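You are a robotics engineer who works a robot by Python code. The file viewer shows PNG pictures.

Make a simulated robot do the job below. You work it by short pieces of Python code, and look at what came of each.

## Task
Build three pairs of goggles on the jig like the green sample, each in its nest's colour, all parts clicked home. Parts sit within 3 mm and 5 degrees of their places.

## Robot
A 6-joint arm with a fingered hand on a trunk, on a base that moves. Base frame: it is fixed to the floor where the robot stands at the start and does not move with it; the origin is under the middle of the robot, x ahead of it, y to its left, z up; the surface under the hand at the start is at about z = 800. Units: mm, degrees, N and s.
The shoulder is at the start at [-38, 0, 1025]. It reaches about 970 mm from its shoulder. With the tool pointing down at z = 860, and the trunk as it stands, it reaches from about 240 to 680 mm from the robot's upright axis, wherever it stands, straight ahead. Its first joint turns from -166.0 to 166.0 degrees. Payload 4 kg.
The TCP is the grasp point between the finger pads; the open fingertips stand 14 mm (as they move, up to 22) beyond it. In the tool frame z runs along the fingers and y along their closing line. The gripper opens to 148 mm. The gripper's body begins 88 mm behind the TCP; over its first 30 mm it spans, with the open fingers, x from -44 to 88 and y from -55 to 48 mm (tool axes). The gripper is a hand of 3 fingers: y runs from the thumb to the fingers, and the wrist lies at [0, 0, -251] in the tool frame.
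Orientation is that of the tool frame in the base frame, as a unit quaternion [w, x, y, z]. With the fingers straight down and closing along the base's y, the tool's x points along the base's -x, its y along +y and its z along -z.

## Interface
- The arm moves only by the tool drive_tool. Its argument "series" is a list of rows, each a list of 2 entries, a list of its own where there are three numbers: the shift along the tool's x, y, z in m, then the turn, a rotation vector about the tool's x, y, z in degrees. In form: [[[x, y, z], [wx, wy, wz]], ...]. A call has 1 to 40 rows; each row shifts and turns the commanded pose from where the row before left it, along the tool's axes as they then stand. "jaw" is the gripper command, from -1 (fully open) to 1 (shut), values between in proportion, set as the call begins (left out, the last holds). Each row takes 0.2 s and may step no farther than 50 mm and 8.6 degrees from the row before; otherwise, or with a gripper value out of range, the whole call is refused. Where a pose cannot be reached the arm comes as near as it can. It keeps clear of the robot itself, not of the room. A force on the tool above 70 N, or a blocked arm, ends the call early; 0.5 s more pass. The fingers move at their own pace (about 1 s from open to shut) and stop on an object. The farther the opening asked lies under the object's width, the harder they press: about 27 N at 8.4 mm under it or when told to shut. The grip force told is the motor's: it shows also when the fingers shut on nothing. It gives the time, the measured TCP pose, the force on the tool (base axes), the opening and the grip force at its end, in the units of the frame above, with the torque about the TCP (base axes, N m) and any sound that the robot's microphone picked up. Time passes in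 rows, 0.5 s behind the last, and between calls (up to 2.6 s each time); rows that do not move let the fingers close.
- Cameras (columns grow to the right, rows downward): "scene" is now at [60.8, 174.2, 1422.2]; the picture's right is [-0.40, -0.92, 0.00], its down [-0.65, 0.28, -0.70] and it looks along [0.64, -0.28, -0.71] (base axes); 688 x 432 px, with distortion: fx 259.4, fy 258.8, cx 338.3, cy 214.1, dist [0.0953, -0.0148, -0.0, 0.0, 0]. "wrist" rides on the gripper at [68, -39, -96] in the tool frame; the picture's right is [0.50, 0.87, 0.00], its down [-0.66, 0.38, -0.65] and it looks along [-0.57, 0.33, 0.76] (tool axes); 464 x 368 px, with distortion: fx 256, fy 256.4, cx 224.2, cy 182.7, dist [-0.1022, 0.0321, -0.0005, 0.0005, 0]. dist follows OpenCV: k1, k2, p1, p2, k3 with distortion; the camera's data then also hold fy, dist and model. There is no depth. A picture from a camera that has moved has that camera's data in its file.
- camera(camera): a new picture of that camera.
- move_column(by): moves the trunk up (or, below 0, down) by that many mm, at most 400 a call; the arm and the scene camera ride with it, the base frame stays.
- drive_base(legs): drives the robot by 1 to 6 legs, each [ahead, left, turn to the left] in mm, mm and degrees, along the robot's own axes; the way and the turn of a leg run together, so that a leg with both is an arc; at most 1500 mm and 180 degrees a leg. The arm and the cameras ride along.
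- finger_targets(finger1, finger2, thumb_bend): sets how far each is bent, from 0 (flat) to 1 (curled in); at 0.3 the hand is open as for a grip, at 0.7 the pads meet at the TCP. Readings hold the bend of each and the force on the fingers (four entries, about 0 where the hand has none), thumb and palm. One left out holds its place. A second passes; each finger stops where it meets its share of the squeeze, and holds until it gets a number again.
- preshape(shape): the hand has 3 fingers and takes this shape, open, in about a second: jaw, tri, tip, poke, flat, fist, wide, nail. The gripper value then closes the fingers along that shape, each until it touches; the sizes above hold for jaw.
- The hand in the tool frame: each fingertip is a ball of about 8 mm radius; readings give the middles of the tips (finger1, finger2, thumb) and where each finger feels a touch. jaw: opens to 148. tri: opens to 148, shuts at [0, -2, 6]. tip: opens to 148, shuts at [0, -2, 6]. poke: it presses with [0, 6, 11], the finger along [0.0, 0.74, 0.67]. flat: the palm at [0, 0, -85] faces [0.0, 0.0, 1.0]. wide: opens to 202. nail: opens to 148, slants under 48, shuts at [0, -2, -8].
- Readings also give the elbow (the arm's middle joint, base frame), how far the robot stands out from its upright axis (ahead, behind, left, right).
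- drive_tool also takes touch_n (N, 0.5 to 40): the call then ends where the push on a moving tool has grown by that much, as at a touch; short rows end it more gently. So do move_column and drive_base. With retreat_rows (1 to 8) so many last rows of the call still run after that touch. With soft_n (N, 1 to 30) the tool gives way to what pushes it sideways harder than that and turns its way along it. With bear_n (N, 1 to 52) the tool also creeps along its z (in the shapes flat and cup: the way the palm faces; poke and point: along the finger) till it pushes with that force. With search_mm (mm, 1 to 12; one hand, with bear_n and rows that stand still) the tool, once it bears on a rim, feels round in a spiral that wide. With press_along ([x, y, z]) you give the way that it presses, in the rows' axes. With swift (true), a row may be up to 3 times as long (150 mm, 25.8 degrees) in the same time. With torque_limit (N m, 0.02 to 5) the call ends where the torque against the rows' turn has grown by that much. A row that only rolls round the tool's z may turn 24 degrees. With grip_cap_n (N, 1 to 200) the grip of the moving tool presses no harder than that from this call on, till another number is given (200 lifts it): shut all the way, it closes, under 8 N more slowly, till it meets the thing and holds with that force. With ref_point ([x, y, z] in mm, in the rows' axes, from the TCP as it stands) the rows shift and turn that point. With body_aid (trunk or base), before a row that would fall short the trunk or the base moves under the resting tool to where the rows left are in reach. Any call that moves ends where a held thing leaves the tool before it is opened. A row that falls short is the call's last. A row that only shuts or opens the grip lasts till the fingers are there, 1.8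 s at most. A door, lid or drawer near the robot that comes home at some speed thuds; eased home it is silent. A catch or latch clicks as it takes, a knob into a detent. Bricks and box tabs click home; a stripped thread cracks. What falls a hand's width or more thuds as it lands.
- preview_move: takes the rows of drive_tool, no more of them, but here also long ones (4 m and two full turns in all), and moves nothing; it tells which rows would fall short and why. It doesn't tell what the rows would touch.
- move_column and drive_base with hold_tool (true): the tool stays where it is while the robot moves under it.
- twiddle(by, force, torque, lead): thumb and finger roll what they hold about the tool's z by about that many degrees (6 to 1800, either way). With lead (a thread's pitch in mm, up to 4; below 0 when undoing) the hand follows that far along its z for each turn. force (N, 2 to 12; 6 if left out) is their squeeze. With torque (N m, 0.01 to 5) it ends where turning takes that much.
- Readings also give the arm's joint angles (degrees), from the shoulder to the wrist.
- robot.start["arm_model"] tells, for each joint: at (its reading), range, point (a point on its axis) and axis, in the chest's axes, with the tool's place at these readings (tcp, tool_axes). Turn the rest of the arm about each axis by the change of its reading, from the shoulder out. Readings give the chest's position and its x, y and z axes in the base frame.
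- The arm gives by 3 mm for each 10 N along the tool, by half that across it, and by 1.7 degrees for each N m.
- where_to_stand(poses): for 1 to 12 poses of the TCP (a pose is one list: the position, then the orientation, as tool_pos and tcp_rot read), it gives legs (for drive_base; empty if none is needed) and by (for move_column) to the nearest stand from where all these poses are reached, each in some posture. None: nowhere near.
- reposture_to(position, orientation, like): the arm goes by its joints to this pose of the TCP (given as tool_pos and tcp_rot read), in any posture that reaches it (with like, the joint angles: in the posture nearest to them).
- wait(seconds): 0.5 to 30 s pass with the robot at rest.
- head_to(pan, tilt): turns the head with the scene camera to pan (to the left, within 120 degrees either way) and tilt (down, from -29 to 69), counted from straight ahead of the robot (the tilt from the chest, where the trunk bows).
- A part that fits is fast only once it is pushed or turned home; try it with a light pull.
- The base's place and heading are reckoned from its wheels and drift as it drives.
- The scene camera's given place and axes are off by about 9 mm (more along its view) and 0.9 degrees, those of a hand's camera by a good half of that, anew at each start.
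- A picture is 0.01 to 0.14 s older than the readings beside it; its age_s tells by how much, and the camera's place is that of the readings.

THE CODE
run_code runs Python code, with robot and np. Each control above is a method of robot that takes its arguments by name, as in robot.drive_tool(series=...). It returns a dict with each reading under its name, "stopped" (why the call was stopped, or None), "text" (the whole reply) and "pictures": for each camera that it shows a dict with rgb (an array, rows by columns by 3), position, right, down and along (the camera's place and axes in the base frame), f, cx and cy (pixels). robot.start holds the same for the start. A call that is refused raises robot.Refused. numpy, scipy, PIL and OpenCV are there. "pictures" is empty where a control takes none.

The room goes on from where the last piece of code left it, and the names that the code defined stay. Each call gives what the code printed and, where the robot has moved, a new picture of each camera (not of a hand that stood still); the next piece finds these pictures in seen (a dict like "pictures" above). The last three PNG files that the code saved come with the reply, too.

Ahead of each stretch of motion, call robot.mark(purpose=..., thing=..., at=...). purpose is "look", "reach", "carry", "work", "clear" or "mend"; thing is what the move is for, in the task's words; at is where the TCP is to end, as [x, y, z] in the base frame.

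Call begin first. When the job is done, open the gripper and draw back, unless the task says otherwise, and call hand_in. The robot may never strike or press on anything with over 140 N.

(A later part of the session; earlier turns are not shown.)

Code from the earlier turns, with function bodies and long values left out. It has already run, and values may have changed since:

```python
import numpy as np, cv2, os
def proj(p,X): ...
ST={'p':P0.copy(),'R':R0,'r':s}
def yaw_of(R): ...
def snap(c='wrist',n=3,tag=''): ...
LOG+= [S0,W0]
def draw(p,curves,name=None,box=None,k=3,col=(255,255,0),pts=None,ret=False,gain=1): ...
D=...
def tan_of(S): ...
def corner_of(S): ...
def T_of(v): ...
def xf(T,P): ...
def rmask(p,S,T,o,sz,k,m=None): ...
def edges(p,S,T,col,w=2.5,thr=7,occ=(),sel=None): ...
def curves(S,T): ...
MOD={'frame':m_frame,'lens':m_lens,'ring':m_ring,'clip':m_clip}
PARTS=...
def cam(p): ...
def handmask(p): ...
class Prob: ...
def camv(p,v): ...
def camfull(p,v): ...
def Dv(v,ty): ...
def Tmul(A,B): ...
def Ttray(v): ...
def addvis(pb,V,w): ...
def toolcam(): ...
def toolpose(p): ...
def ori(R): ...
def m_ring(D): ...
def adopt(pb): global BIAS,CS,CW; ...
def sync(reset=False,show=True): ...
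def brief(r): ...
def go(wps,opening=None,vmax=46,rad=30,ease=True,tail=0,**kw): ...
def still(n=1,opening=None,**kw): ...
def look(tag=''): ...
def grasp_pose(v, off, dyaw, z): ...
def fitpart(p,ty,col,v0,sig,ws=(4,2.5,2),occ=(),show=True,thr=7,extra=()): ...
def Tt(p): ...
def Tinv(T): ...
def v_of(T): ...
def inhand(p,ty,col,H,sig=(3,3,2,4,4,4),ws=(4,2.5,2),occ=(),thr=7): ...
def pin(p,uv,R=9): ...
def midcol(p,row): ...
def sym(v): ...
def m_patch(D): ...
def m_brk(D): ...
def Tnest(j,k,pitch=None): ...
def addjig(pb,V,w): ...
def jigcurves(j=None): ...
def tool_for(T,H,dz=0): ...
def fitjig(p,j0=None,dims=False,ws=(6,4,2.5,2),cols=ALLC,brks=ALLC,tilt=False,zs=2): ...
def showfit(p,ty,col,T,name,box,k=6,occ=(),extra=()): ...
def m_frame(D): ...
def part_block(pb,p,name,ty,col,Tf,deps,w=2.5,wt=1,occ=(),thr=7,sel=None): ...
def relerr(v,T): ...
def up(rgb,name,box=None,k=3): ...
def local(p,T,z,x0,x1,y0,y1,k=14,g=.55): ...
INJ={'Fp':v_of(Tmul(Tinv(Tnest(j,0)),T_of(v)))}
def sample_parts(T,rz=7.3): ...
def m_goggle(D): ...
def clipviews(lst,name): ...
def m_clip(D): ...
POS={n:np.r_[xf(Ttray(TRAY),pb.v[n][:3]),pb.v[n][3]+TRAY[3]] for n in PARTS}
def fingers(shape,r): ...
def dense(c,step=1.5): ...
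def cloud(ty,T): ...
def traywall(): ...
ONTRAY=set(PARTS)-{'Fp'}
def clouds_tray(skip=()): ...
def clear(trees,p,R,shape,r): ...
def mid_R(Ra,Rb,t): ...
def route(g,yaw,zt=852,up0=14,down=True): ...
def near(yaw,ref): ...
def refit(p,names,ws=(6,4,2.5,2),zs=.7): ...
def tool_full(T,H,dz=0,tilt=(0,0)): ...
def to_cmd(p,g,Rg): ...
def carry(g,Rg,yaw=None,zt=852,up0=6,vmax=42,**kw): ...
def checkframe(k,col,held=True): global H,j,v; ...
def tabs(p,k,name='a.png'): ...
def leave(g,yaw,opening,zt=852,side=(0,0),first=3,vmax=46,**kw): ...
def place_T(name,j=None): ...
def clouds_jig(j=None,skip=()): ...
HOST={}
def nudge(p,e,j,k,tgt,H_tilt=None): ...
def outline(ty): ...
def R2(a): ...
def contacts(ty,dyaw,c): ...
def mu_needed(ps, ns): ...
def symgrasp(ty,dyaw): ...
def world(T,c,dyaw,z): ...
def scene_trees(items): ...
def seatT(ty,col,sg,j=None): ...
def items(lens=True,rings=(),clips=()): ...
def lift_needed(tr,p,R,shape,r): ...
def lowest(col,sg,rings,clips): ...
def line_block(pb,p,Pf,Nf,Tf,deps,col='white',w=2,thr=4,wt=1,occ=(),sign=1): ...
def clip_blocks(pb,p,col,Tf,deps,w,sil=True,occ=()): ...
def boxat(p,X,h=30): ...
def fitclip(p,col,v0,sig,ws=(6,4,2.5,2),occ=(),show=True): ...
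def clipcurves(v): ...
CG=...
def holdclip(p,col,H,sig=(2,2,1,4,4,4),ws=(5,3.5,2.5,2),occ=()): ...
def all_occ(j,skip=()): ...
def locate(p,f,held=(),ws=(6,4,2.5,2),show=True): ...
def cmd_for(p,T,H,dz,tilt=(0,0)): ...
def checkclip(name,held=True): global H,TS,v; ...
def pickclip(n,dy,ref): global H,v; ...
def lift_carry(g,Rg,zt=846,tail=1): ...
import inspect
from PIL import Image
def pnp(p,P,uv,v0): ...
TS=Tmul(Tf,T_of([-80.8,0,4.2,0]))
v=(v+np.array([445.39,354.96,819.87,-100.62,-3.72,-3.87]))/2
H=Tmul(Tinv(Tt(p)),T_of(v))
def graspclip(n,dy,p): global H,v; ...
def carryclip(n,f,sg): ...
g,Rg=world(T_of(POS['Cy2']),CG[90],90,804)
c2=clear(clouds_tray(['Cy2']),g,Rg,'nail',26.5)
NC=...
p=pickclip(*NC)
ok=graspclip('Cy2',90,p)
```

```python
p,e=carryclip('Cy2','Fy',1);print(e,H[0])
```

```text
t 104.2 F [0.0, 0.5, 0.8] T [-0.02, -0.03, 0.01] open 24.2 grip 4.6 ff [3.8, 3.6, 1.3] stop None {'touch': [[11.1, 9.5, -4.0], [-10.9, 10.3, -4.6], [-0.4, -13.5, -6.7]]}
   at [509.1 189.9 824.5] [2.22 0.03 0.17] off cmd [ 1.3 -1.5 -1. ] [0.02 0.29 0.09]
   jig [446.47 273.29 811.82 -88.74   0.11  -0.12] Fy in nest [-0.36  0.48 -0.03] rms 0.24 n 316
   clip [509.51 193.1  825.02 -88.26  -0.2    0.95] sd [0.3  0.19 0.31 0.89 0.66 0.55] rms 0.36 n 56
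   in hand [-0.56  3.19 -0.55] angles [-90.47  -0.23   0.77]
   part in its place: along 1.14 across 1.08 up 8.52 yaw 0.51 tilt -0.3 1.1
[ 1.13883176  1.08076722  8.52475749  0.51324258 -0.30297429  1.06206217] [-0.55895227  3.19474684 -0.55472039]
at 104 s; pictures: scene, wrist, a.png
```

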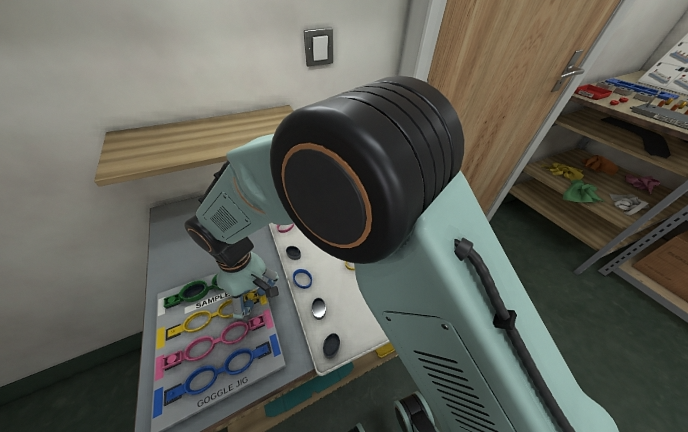

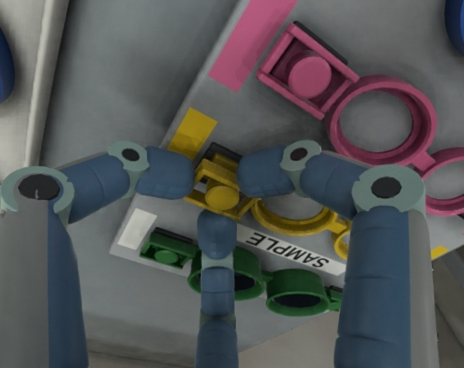

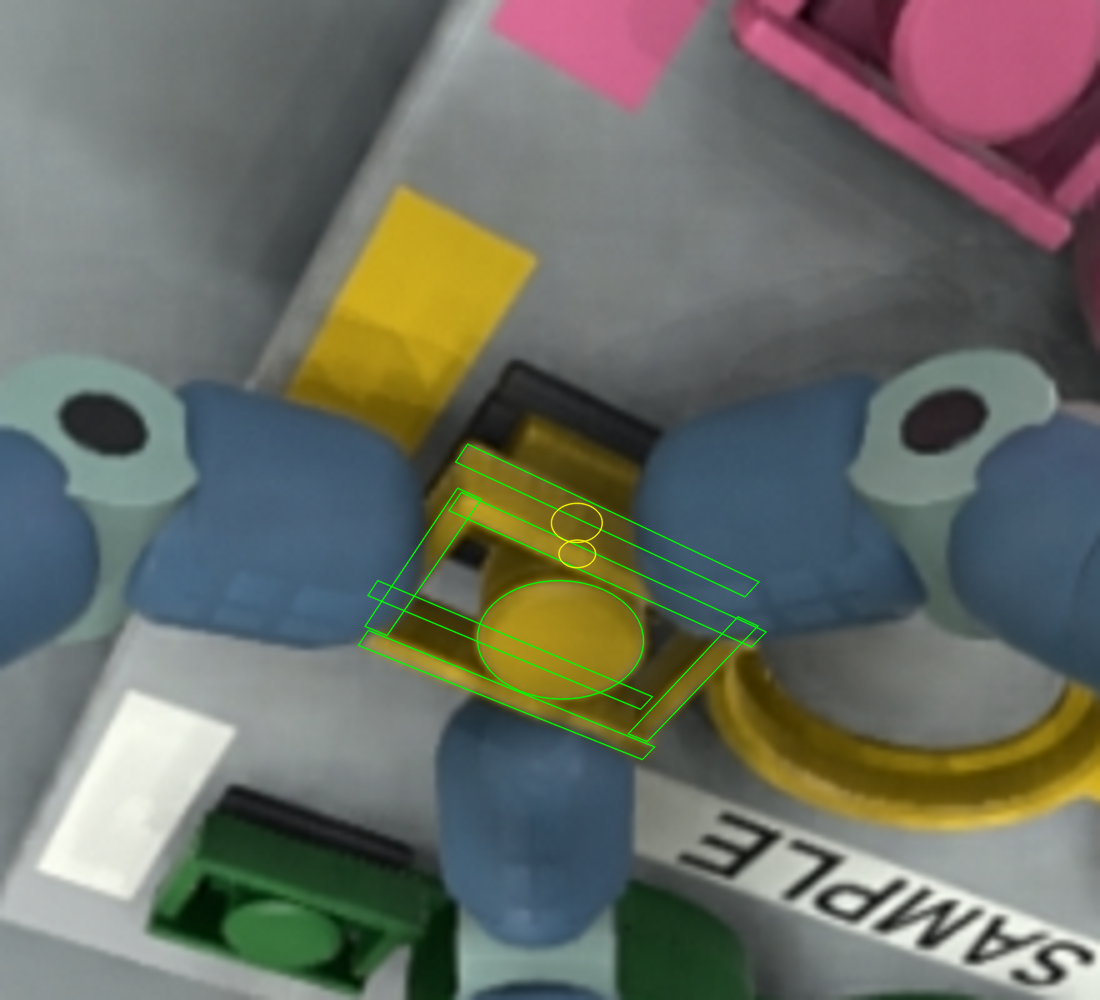

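```python
def pressclip(n,p,z0=6,z1=-3.5,tn=6):
    g,Rg=cmd_for(p,TS,H,0);robot.mark(purpose='work',thing=PARTS[n][1]+' clip',at=list(g))
    r=go([(g+[0,0,z0],Rg),(g+[0,0,z1],Rg)],vmax=2.5,ease=False,rad=1,touch_n=tn)
    print('HEARD',r.get('heard'));return r
r=pressclip('Cy2',p)
p,e=checkclip('Cy2')
```

```text
t 105.5 F [1.6, 0.8, 1.8] T [0.04, 0.01, -0.03] open 24.4 grip 5.0 ff [3.5, 4.7, 1.1] stop None {'touch': [[10.3, 9.3, -8.9], [-11.0, 9.1, -9.1], [-0.4, -12.7, -8.5]]}
   at [507.4 192.7 814.6] [ 1.76  0.04 -1.06] off cmd [0.8 0.2 1.2] [ 0.08 -0.03 -0.09]
HEARD None
   jig [446.61 275.19 812.38 -88.74   0.12  -0.13] Fy in nest [-0.36 -0.12 -0.12] rms 0.31 n 295
   clip [508.86 196.83 816.1  -86.68   1.37  -0.12] sd [0.3  0.18 0.31 0.83 0.65 0.56] rms 0.37 n 61
   in hand [-1.55  4.07 -1.57] angles [-88.44   1.39   0.94]
   part in its place: along -0.73 across 1.03 up -0.98 yaw 2.17 tilt 1.3 0.0
at 106 s; pictures: scene, wrist, a.png
```

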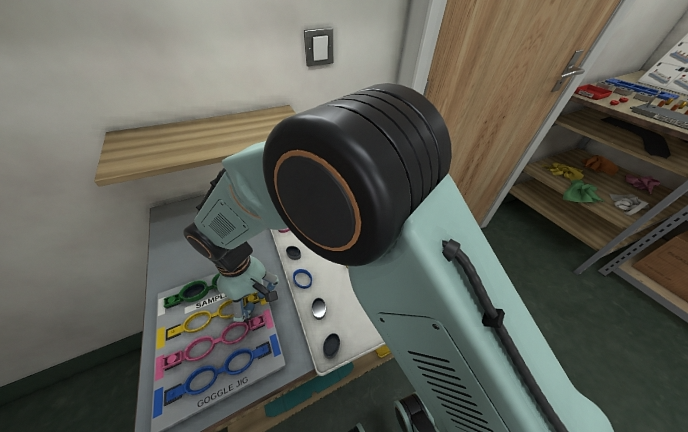

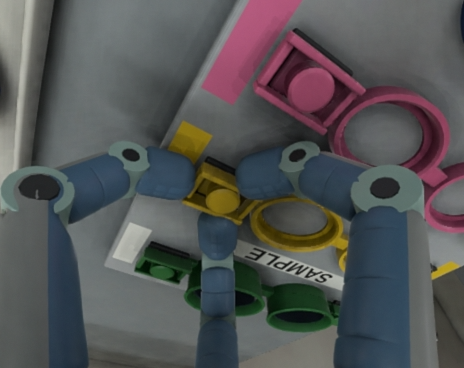

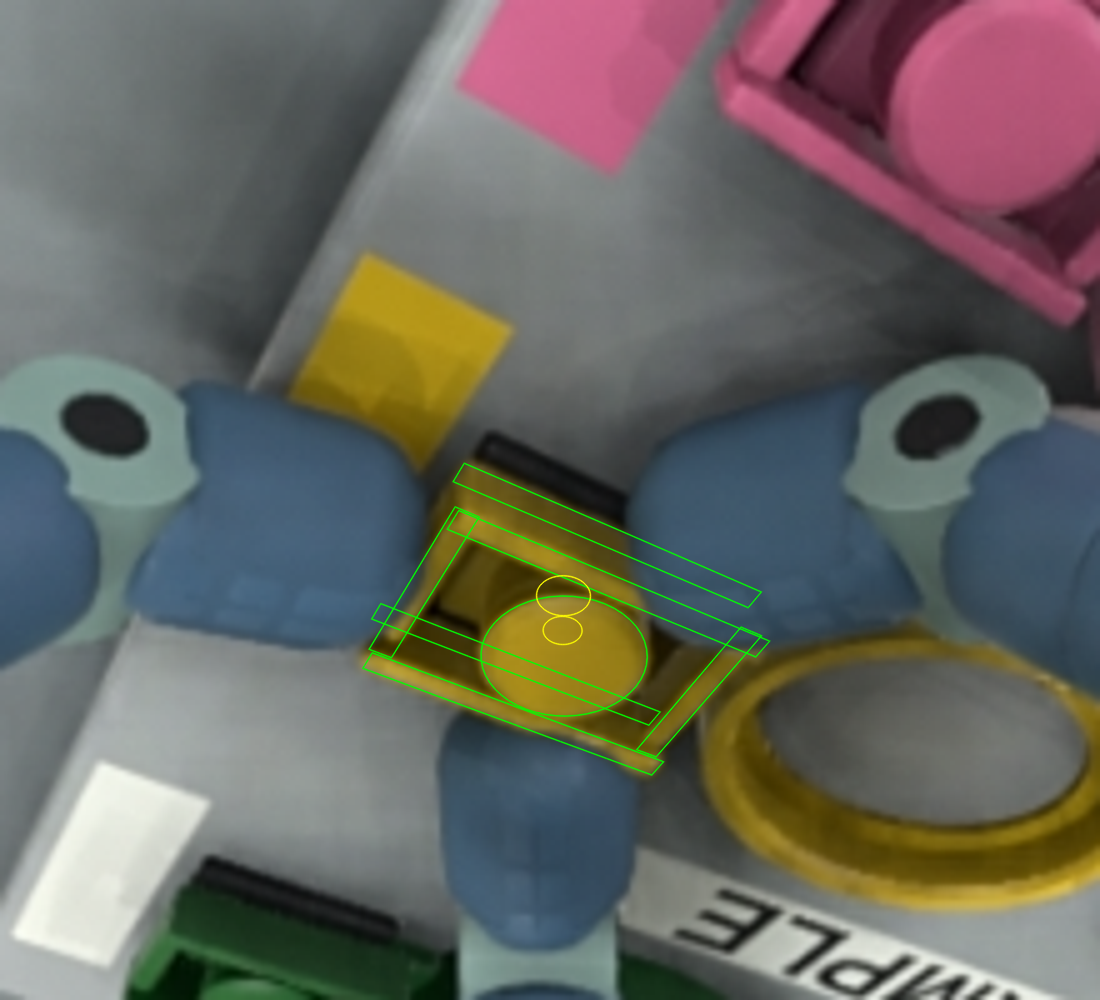

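```python
r=go([(ST['c']+[0,0,-3],ST['cR'])],vmax=1.5,ease=False,touch_n=7)
print('HEARD',r.get('heard'))
p,e=checkclip('Cy2')
```

```text
t 106.3 F [2.0, 0.6, 6.5] T [0.09, 0.03, 0.0] open 25.0 grip 5.0 ff [5.9, 9.3, 1.8] stop None {'touch': [[10.5, 9.2, -6.3], [-10.9, 10.1, -7.3], [-0.3, -12.3, -9.1]], 'heard': 'snap'}
   at [507.6 192.  811.9] [ 1.75  0.09 -0.85] off cmd [ 1.  -0.5  1.5] [0.07 0.02 0.12]
HEARD snap
   jig [446.61 274.16 811.24 -88.74   0.18  -0.05] Fy in nest [-0.41 -0.12 -0.14] rms 0.31 n 292
   clip [509.54 195.98 813.99 -86.63   0.44   1.1 ] sd [0.31 0.18 0.31 0.85 0.63 0.56] rms 0.35 n 60
   in hand [-2.03  3.86 -2.13] angles [-88.37   0.4    1.95]
   part in its place: along -0.85 across 1.76 up -1.92 yaw 2.26 tilt 0.3 1.2
at 106 s; pictures: scene, wrist, a.png
```

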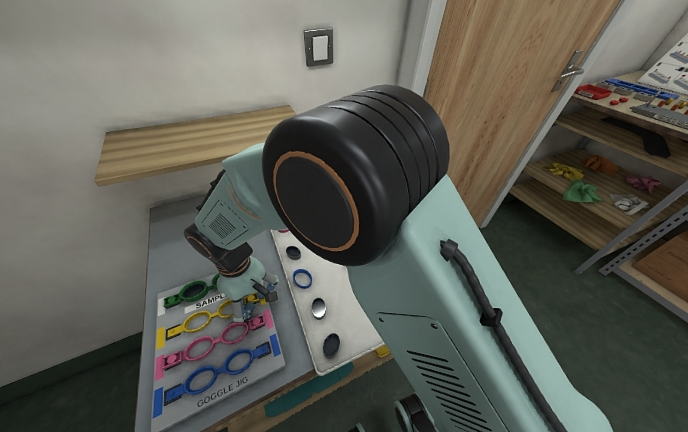

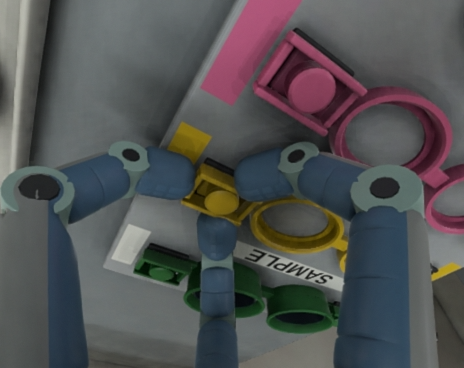

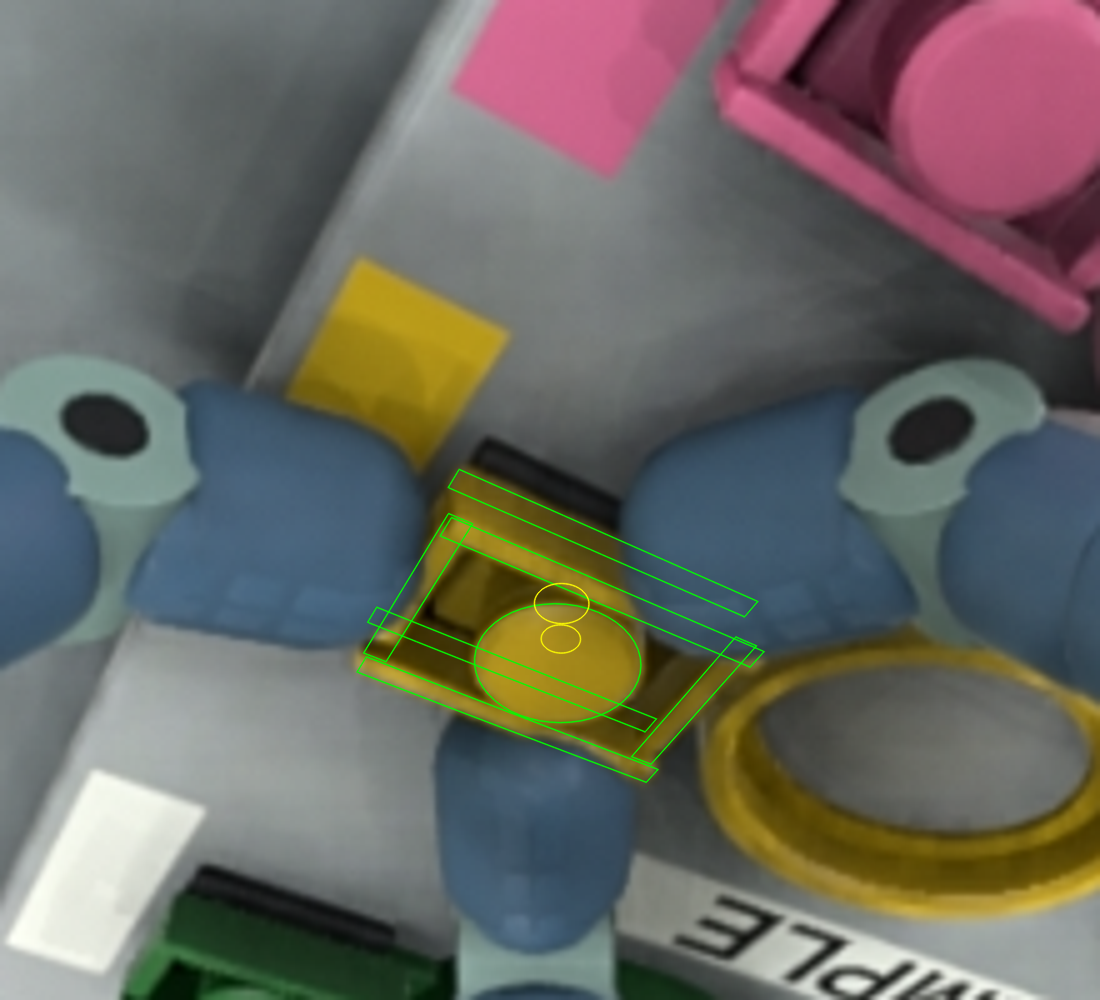

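```python
def letgo_clip(n):
    sg=HOST[n][1];robot.mark(purpose='clear',thing=PARTS[n][1]+' clip',at=list(ST['q']+[0,0,30]))
    r=still(1,opening=34,grip_cap_n=200)
    checkclip.e=np.zeros(6);p,e=checkclip(n,False);INJ[n]=np.array([sg*80.8,0,4.4,0]);return p,e
p,e=letgo_clip('Cy2')
p=pickclip('Cy1',30,-10)
```

```text
t 108.4 F [-0.3, 0.4, 0.3] T [0.0, 0.04, 0.0] open 33.3 grip 0.0 ff [0.0, 0.0, 0.0] stop None {'mean force': [0.47, -0.03, 0.3]}
   at [508.  192.5 813.7] [ 1.81  0.11 -0.94] off cmd [ 1.4 -0.1  3.2] [0.13 0.04 0.03]
   jig [446.84 274.63 812.37 -88.71   0.18  -0.05] Fy in nest [-0.39 -0.23 -0.09] rms 0.30 n 300
   clip [507.78 195.34 817.32 -88.74  -0.82   0.12] sd [0.35 0.17 0.34 0.71 0.7  0.52] rms 0.16 n 67
   part in its place: along 0.22 across -0.25 up 0.30 yaw 0.07 tilt -1.0 0.2
[(34.8, 'L4', 1), (48.0, 'L3', 0), (56.4, 'P1', 1)]
t 110.9 F [-0.1, 0.9, 0.3] T [-0.04, -0.01, -0.02] open 35.7 grip 0.1 ff [0.0, 0.0, 0.0] stop None 
   at [622.8 -43.3 827.9] [-9.72  0.23  0.2 ] off cmd [-0.7 -0.1  1.9] [0.08 0.23 0.2 ]
   clip [626.48 -45.39 803.32 -39.83] sd [0.24 0.09 0.32 0.44] rms 0.34 n 77
at 111 s; pictures: scene, wrist, a.png, b.png
```

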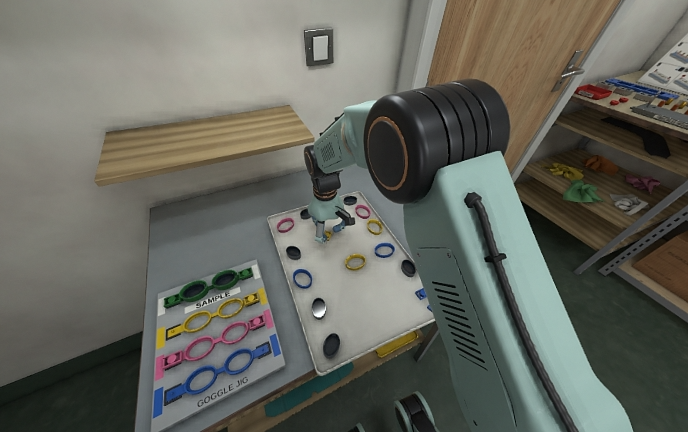

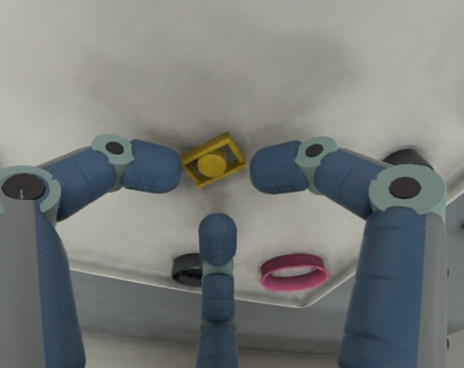

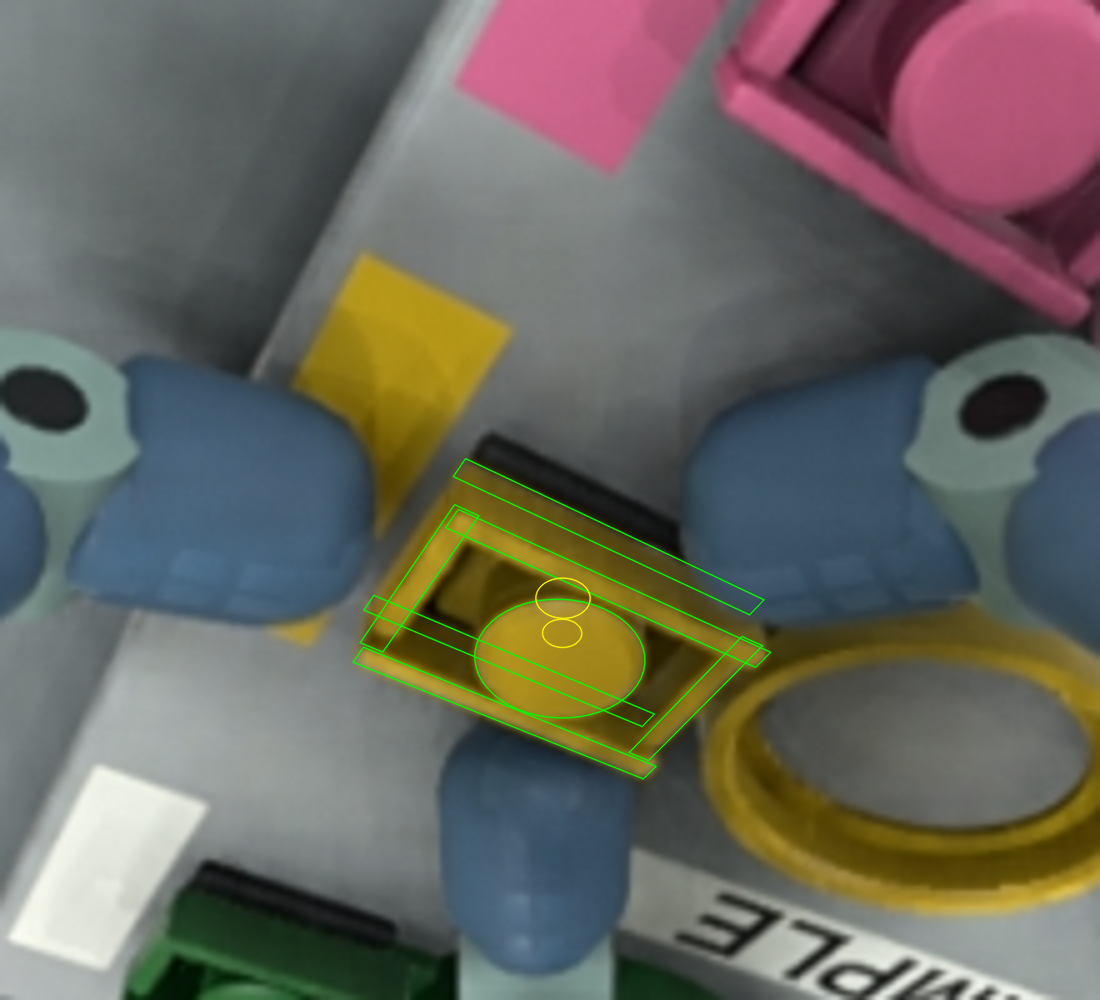

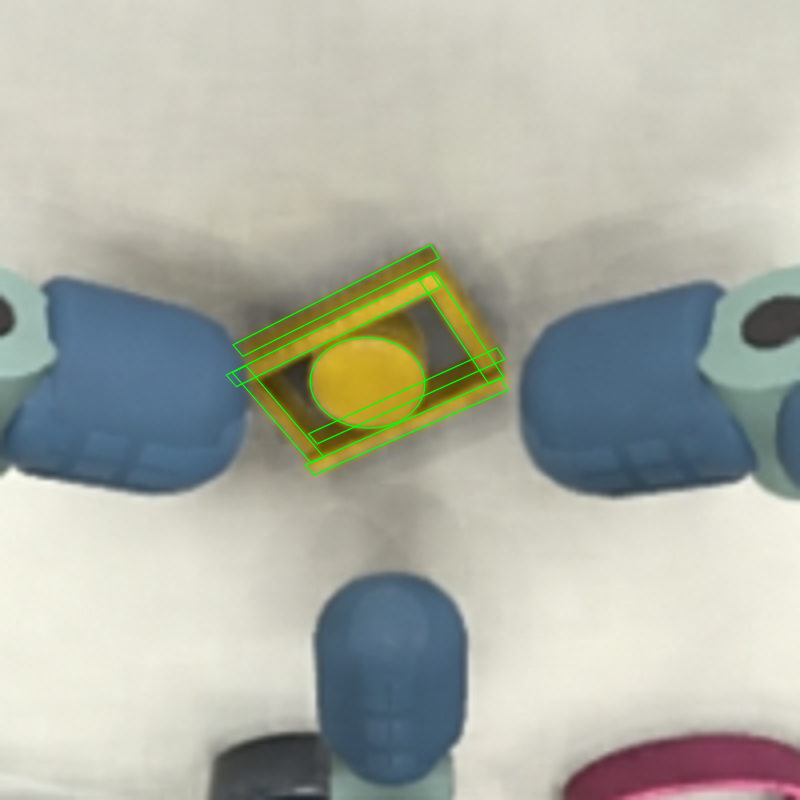

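```python
ok=graspclip('Cy1',30,p);print(ok,H[0],v)
if ok: p,e=carryclip('Cy1','Fy',-1)
```

```text
t 112.4 F [-0.6, -0.3, 4.2] T [0.0, 0.02, 0.01] open 36.0 grip 0.0 ff [1.7, 0.9, 1.8] stop None {'touch': [[18.7, 9.9, -0.2], [-17.2, 10.8, -1.2], [-0.8, -26.1, -0.9]]}
   at [623.8 -44.7 804. ] [-9.74  0.31  0.14] off cmd [-1.5 -1.   3.5] [0.16 0.31 0.14]
   clip [624.93 -45.02 804.86 -39.73] sd [0.25 0.08 0.27 0.44] rms 0.27 n 75
[-1.1944008  -0.09832882 -0.88029222]
t 113.1 F [-0.2, -1.0, 5.6] T [-0.01, 0.06, -0.01] open 25.4 grip 1.7 ff [3.2, 2.7, 3.3] stop None {'touch': [[13.8, 6.3, -3.8], [-14.3, 6.4, -4.5], [-1.0, -18.0, -2.0]]}
   at [623.9 -44.8 804.3] [-9.75  0.35  0.14] off cmd [0. 0. 0.] [0. 0. 0.]
   clip [626.61 -46.46 805.11 -39.43  -0.24  -0.08] sd [0.34 0.11 0.33 0.65 0.41 0.36] rms 0.33 n 68
   in hand [-2.92 -1.16 -0.78] angles [-29.68  -0.57   0.1 ]
False [-2.91633649 -1.15881216 -0.78186736] [626.60810544 -46.45994278 805.10817003 -39.4289466   -0.24272528  -0.07552187]
at 113 s; pictures: scene, wrist, c.png
```

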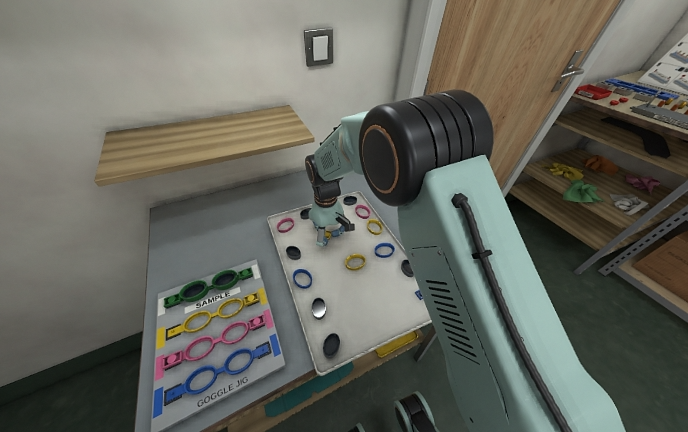

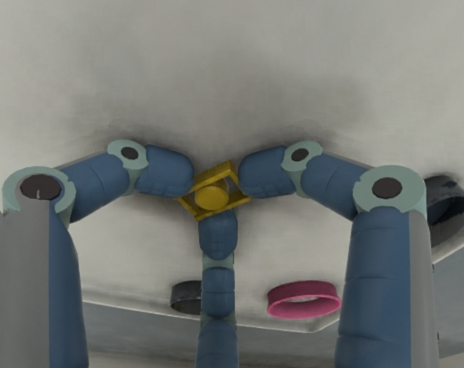

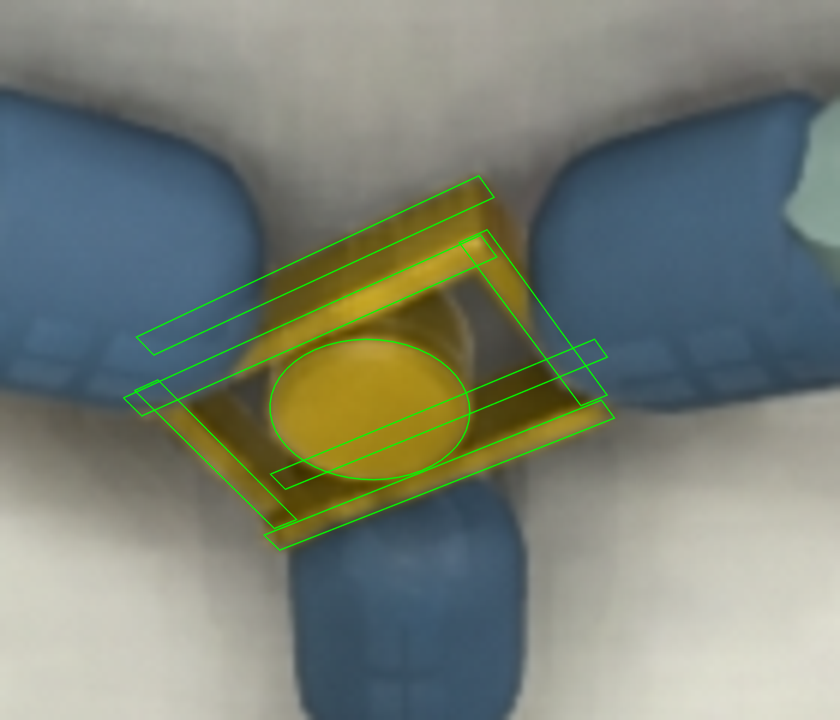

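```python
p,e=carryclip('Cy1','Fy',-1)
```

```text
t 116.5 F [0.4, -0.3, 0.0] T [0.02, 0.0, 0.0] open 21.9 grip 5.6 ff [2.1, 4.6, 4.7] stop None {'touch': [[10.0, 5.4, -5.4], [-14.7, 2.9, -4.0], [-3.0, -15.6, -3.3]]}
   at [506.3 362.6 824.9] [-59.29   0.46  -0.26] off cmd [2.1 3.  0.2] [-0.13 -0.11 -0.17]
   jig [446.73 275.77 813.19 -88.86  -0.14   0.05] Fy in nest [-0.24 -0.1  -0.01] rms 0.23 n 284
   clip [505.77 357.89 825.82 -90.84   0.31  -1.78] sd [0.29 0.2  0.31 0.89 0.66 0.53] rms 0.32 n 62
   in hand [-3.76 -2.89 -0.88] angles [-31.54  -0.16  -1.53]
   part in its place: along 0.10 across 0.96 up 8.30 yaw -1.99 tilt 0.4 -1.8
at 116 s; pictures: scene, wrist, a.png
```

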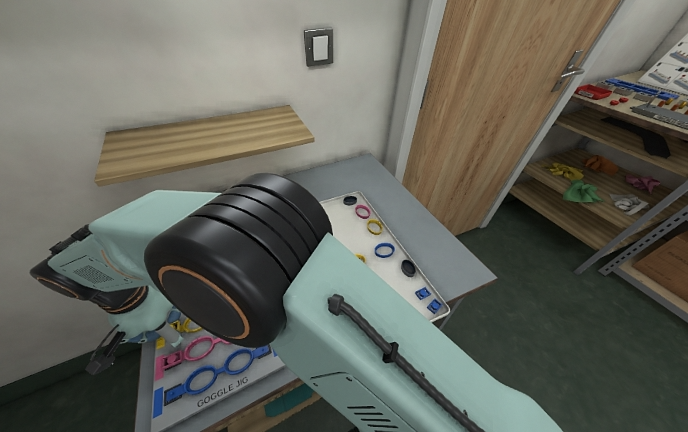

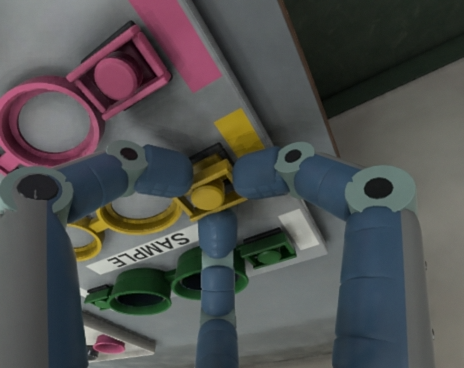

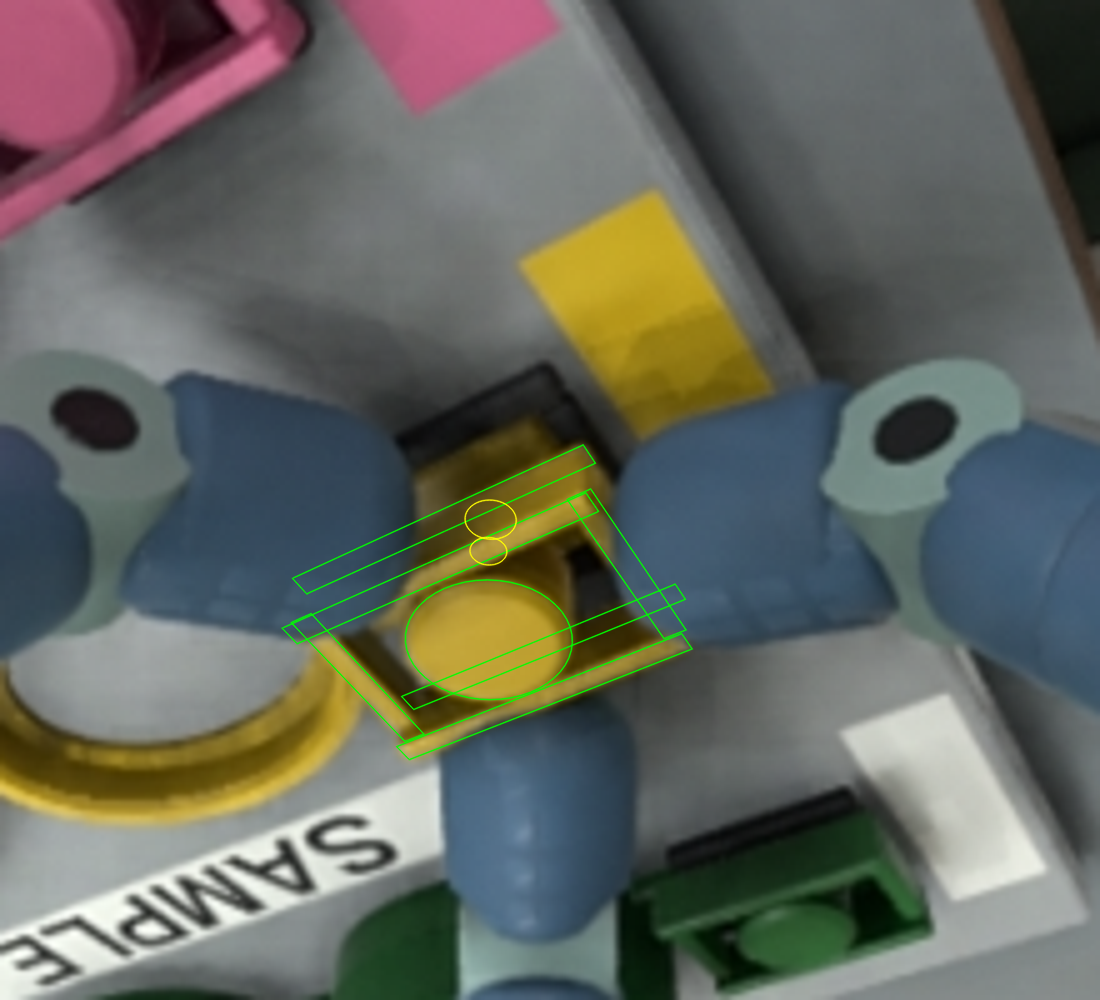

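```python
r=pressclip('Cy1',p,z1=-6.5,tn=6)
if r.get('heard')=='snap': p,e=letgo_clip('Cy1')
else: p,e=checkclip('Cy1')
```

```text
t 118.3 F [-0.6, 2.8, 1.0] T [0.01, 0.0, -0.02] open 21.9 grip 5.0 ff [3.4, 5.4, 5.6] stop stopped in row 6: the force on the tool changed by as much as was asked; the commanded pose now lies on the row's line, as far along as the tool got {'touch': [[10.5, 5.0, -6.0], [-13.8, 3.4, -7.3], [-3.5, -15.3, -6.3]], 'heard': 'snap'}
   at [506.  361.1 815. ] [-57.56  -0.04   1.86] off cmd [0. 0. 0.] [0. 0. 0.]
HEARD snap
t 119.6 F [0.6, 0.5, -0.1] T [0.01, 0.01, 0.03] open 35.2 grip 0.0 ff [0.1, 0.0, 0.0] stop None {'mean force': [0.14, 1.0, 0.19]}
   at [505.5 359.4 814.9] [-57.59  -0.18   1.79] off cmd [-0.5 -1.7 -0.1] [-0.03 -0.14 -0.07]
   jig [446.52 274.09 812.98 -88.74  -0.04  -0.01] Fy in nest [0.19 0.03 0.11] rms 0.30 n 285
   clip [503.94 356.18 817.88 -88.23  -1.     0.05] sd [0.34 0.17 0.35 0.72 0.74 0.52] rms 0.21 n 70
   part in its place: along -0.19 across -0.44 up 0.57 yaw 0.39 tilt -1.0 0.1
at 120 s; pictures: scene, wrist, a.png
```

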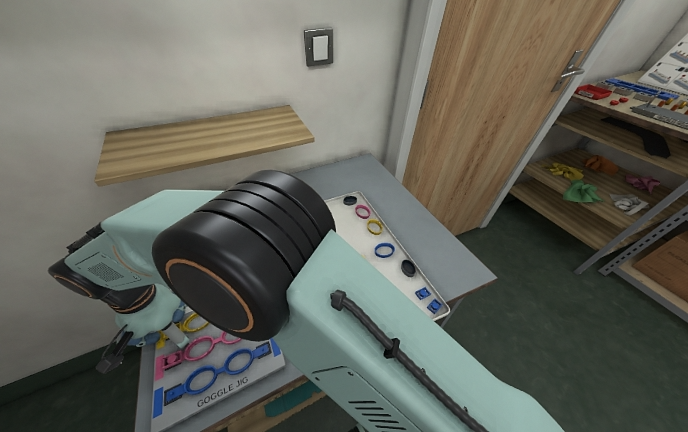

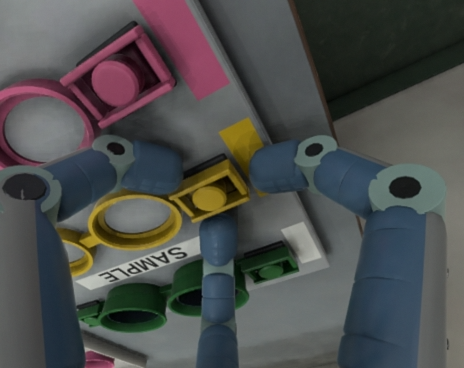

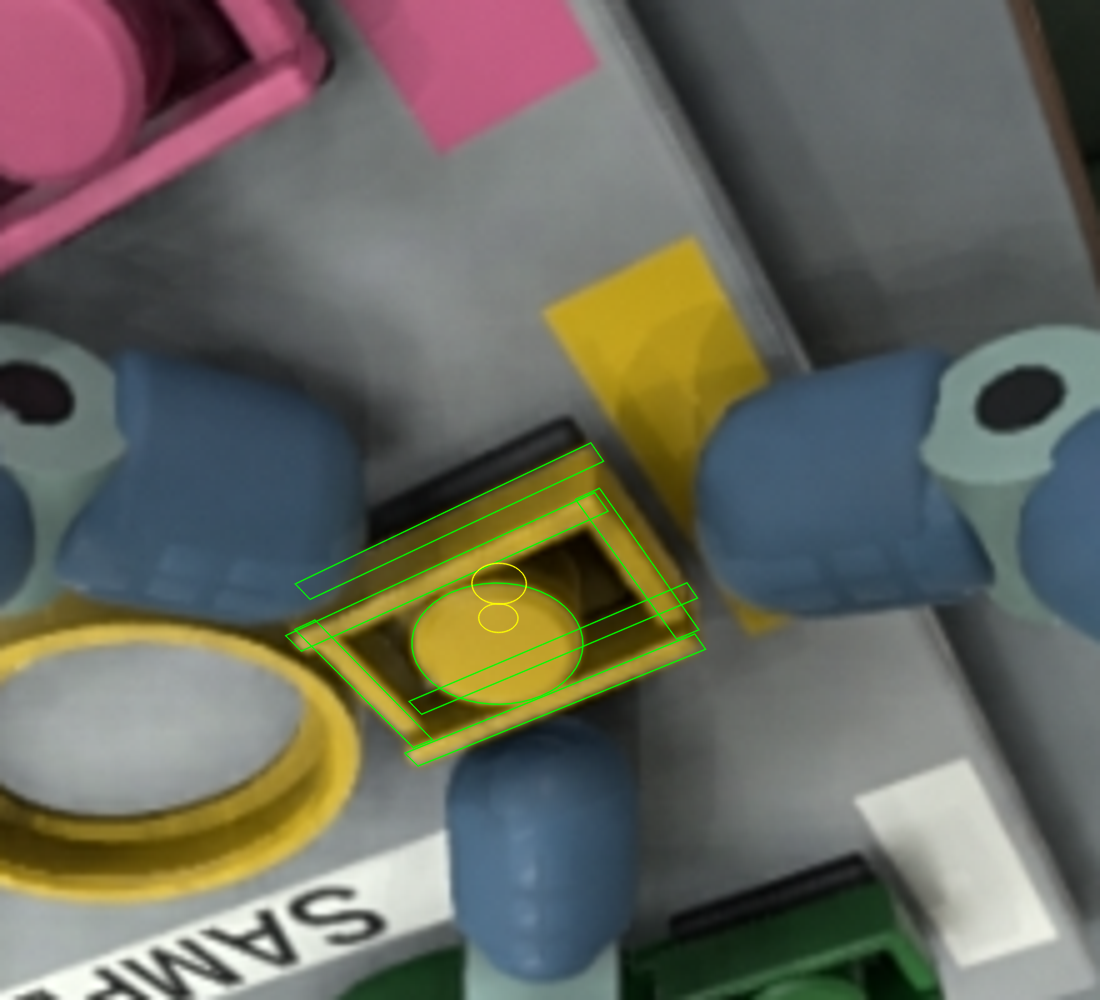

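```python
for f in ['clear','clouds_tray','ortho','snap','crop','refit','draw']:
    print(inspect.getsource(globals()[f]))
ps=snap('scene')
Image.fromarray(ps['rgb'][250:330,390:470]).resize((960,960),Image.BICUBIC).save('a.png')
print({k:np.round(POS[k],1) for k in ONTRAY})
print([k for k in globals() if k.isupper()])
```

```text
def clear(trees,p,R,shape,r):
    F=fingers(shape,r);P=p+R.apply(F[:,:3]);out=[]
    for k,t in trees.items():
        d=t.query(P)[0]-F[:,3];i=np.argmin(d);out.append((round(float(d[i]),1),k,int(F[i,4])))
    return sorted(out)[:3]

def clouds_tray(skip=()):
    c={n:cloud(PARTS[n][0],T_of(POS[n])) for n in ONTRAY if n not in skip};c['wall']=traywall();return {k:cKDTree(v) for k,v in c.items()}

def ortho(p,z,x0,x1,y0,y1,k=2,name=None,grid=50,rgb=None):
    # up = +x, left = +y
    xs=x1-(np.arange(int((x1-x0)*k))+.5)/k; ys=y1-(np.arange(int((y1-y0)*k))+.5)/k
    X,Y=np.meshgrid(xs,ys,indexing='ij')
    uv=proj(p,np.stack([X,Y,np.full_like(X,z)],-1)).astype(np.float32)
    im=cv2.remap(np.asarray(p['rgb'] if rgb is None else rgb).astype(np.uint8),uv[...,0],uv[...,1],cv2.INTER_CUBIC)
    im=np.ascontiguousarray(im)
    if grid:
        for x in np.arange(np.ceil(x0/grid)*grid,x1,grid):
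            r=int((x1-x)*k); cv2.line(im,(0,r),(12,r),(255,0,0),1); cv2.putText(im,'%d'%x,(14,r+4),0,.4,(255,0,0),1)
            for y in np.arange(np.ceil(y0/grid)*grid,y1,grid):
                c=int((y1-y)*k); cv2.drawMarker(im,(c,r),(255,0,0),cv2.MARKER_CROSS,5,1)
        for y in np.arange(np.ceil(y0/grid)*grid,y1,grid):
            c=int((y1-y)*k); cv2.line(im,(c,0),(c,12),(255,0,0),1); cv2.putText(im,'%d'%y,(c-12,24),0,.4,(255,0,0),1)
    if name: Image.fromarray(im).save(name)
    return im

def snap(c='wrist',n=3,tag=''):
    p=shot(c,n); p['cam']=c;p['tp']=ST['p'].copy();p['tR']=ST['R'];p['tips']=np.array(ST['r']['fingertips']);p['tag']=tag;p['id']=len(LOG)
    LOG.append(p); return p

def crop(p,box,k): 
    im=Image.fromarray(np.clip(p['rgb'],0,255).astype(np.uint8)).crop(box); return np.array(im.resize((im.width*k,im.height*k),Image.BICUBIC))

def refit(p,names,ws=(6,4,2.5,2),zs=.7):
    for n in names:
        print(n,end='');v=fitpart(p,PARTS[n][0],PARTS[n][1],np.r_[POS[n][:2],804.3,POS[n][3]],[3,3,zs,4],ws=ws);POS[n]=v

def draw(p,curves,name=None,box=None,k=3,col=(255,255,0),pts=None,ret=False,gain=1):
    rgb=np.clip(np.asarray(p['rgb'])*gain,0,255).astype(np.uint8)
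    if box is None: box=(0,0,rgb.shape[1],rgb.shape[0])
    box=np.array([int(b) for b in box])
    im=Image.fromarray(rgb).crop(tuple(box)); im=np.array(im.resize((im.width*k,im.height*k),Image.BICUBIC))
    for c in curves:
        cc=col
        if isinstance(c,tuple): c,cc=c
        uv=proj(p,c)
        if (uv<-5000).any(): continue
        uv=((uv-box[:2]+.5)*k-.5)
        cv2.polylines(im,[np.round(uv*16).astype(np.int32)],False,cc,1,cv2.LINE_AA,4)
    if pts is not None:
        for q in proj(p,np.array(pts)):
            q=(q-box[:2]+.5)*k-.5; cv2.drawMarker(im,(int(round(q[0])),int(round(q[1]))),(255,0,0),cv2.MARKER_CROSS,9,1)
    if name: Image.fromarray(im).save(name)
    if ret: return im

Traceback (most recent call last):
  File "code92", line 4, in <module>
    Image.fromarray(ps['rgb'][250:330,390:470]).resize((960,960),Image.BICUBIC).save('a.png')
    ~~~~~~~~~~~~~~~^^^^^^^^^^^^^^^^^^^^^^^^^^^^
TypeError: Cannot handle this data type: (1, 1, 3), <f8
at 120 s; pictures: none, as the robot has not moved
```

```python
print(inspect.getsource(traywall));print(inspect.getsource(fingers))
print({k:np.round(POS[k],1).tolist() for k in ONTRAY})
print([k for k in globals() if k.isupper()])
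cs=[]
for n in ONTRAY: cs+=curves(MOD[PARTS[n][0]](D),T_of(POS[n]))
draw(cam(ps),[],'a.png',box=(380,245,470,330),k=11)
draw(cam(ps),cs,'b.png',box=(380,245,470,330),k=11)
# the wrist pictures that best show the corner
best=[]
for q in LOG:
    if q['cam']=='wrist':
        c=cam(q);uv=proj(c,np.array([[340,-197,808.]]))[0]
        if 10<uv[0]<454 and 10<uv[1]<358: best.append((q['id'],uv.round(),q['tp']))
print(best)
```

```text
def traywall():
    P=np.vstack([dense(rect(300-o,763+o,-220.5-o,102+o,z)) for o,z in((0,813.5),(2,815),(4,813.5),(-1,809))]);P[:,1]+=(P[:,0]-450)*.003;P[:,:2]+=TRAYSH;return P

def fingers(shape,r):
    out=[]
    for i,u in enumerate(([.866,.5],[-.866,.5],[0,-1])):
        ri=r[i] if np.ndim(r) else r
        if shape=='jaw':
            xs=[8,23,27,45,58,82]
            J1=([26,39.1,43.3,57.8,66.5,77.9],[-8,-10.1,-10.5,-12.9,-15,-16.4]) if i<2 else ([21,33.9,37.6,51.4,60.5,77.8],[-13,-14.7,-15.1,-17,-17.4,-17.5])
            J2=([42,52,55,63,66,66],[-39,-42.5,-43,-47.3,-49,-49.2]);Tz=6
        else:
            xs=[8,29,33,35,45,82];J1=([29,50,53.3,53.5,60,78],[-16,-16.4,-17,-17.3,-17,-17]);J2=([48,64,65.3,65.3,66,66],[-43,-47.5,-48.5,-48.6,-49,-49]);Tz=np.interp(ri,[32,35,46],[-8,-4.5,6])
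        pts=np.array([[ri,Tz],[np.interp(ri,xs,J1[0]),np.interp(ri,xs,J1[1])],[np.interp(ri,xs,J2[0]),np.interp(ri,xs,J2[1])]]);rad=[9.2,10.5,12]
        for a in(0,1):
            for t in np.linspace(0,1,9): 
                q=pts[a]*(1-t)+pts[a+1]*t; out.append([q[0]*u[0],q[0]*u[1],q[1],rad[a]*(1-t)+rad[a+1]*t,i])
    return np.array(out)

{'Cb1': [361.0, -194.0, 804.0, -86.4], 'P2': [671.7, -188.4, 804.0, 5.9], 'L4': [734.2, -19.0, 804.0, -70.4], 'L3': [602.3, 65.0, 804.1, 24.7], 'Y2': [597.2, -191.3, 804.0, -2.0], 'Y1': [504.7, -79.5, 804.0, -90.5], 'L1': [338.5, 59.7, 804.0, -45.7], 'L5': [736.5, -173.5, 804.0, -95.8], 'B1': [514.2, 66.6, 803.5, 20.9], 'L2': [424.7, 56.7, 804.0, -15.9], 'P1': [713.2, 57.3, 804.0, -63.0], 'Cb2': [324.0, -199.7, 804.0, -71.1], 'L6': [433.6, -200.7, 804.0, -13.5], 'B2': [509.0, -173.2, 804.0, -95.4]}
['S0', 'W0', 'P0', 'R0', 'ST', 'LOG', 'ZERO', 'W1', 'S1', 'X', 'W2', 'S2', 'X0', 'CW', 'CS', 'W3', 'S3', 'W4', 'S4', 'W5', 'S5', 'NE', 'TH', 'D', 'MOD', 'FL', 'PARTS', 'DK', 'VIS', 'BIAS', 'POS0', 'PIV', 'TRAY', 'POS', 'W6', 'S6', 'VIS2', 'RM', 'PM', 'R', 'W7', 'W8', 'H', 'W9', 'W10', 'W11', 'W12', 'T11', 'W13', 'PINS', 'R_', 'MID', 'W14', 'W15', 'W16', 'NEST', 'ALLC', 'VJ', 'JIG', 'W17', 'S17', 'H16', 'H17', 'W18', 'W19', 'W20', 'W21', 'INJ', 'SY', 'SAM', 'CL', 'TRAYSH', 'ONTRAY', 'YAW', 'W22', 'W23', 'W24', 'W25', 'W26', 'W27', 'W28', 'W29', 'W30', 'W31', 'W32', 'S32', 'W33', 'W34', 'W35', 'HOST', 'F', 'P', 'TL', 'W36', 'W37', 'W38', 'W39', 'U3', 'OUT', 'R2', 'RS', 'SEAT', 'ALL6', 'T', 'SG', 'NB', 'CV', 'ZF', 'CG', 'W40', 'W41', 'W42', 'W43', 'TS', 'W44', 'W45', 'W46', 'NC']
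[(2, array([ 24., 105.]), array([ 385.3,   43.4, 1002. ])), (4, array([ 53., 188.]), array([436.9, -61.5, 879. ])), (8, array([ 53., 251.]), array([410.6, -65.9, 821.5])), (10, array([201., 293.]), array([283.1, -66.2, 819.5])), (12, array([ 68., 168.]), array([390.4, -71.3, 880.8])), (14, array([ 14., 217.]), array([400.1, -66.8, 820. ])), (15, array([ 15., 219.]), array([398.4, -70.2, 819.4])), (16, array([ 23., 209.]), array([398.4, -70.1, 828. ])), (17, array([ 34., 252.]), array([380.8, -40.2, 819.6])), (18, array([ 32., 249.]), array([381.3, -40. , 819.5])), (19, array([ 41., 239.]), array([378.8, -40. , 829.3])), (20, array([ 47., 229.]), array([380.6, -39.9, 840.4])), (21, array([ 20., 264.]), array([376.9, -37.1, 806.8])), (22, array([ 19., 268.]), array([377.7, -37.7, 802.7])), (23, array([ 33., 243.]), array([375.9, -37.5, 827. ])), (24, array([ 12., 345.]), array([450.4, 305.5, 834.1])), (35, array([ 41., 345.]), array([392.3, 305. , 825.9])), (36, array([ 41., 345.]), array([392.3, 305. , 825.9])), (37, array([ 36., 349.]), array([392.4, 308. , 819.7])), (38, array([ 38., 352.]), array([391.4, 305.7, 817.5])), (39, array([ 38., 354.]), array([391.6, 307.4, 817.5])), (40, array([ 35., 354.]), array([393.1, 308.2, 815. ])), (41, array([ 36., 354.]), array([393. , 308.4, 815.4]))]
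at 120 s; pictures: a.png, b.png
```

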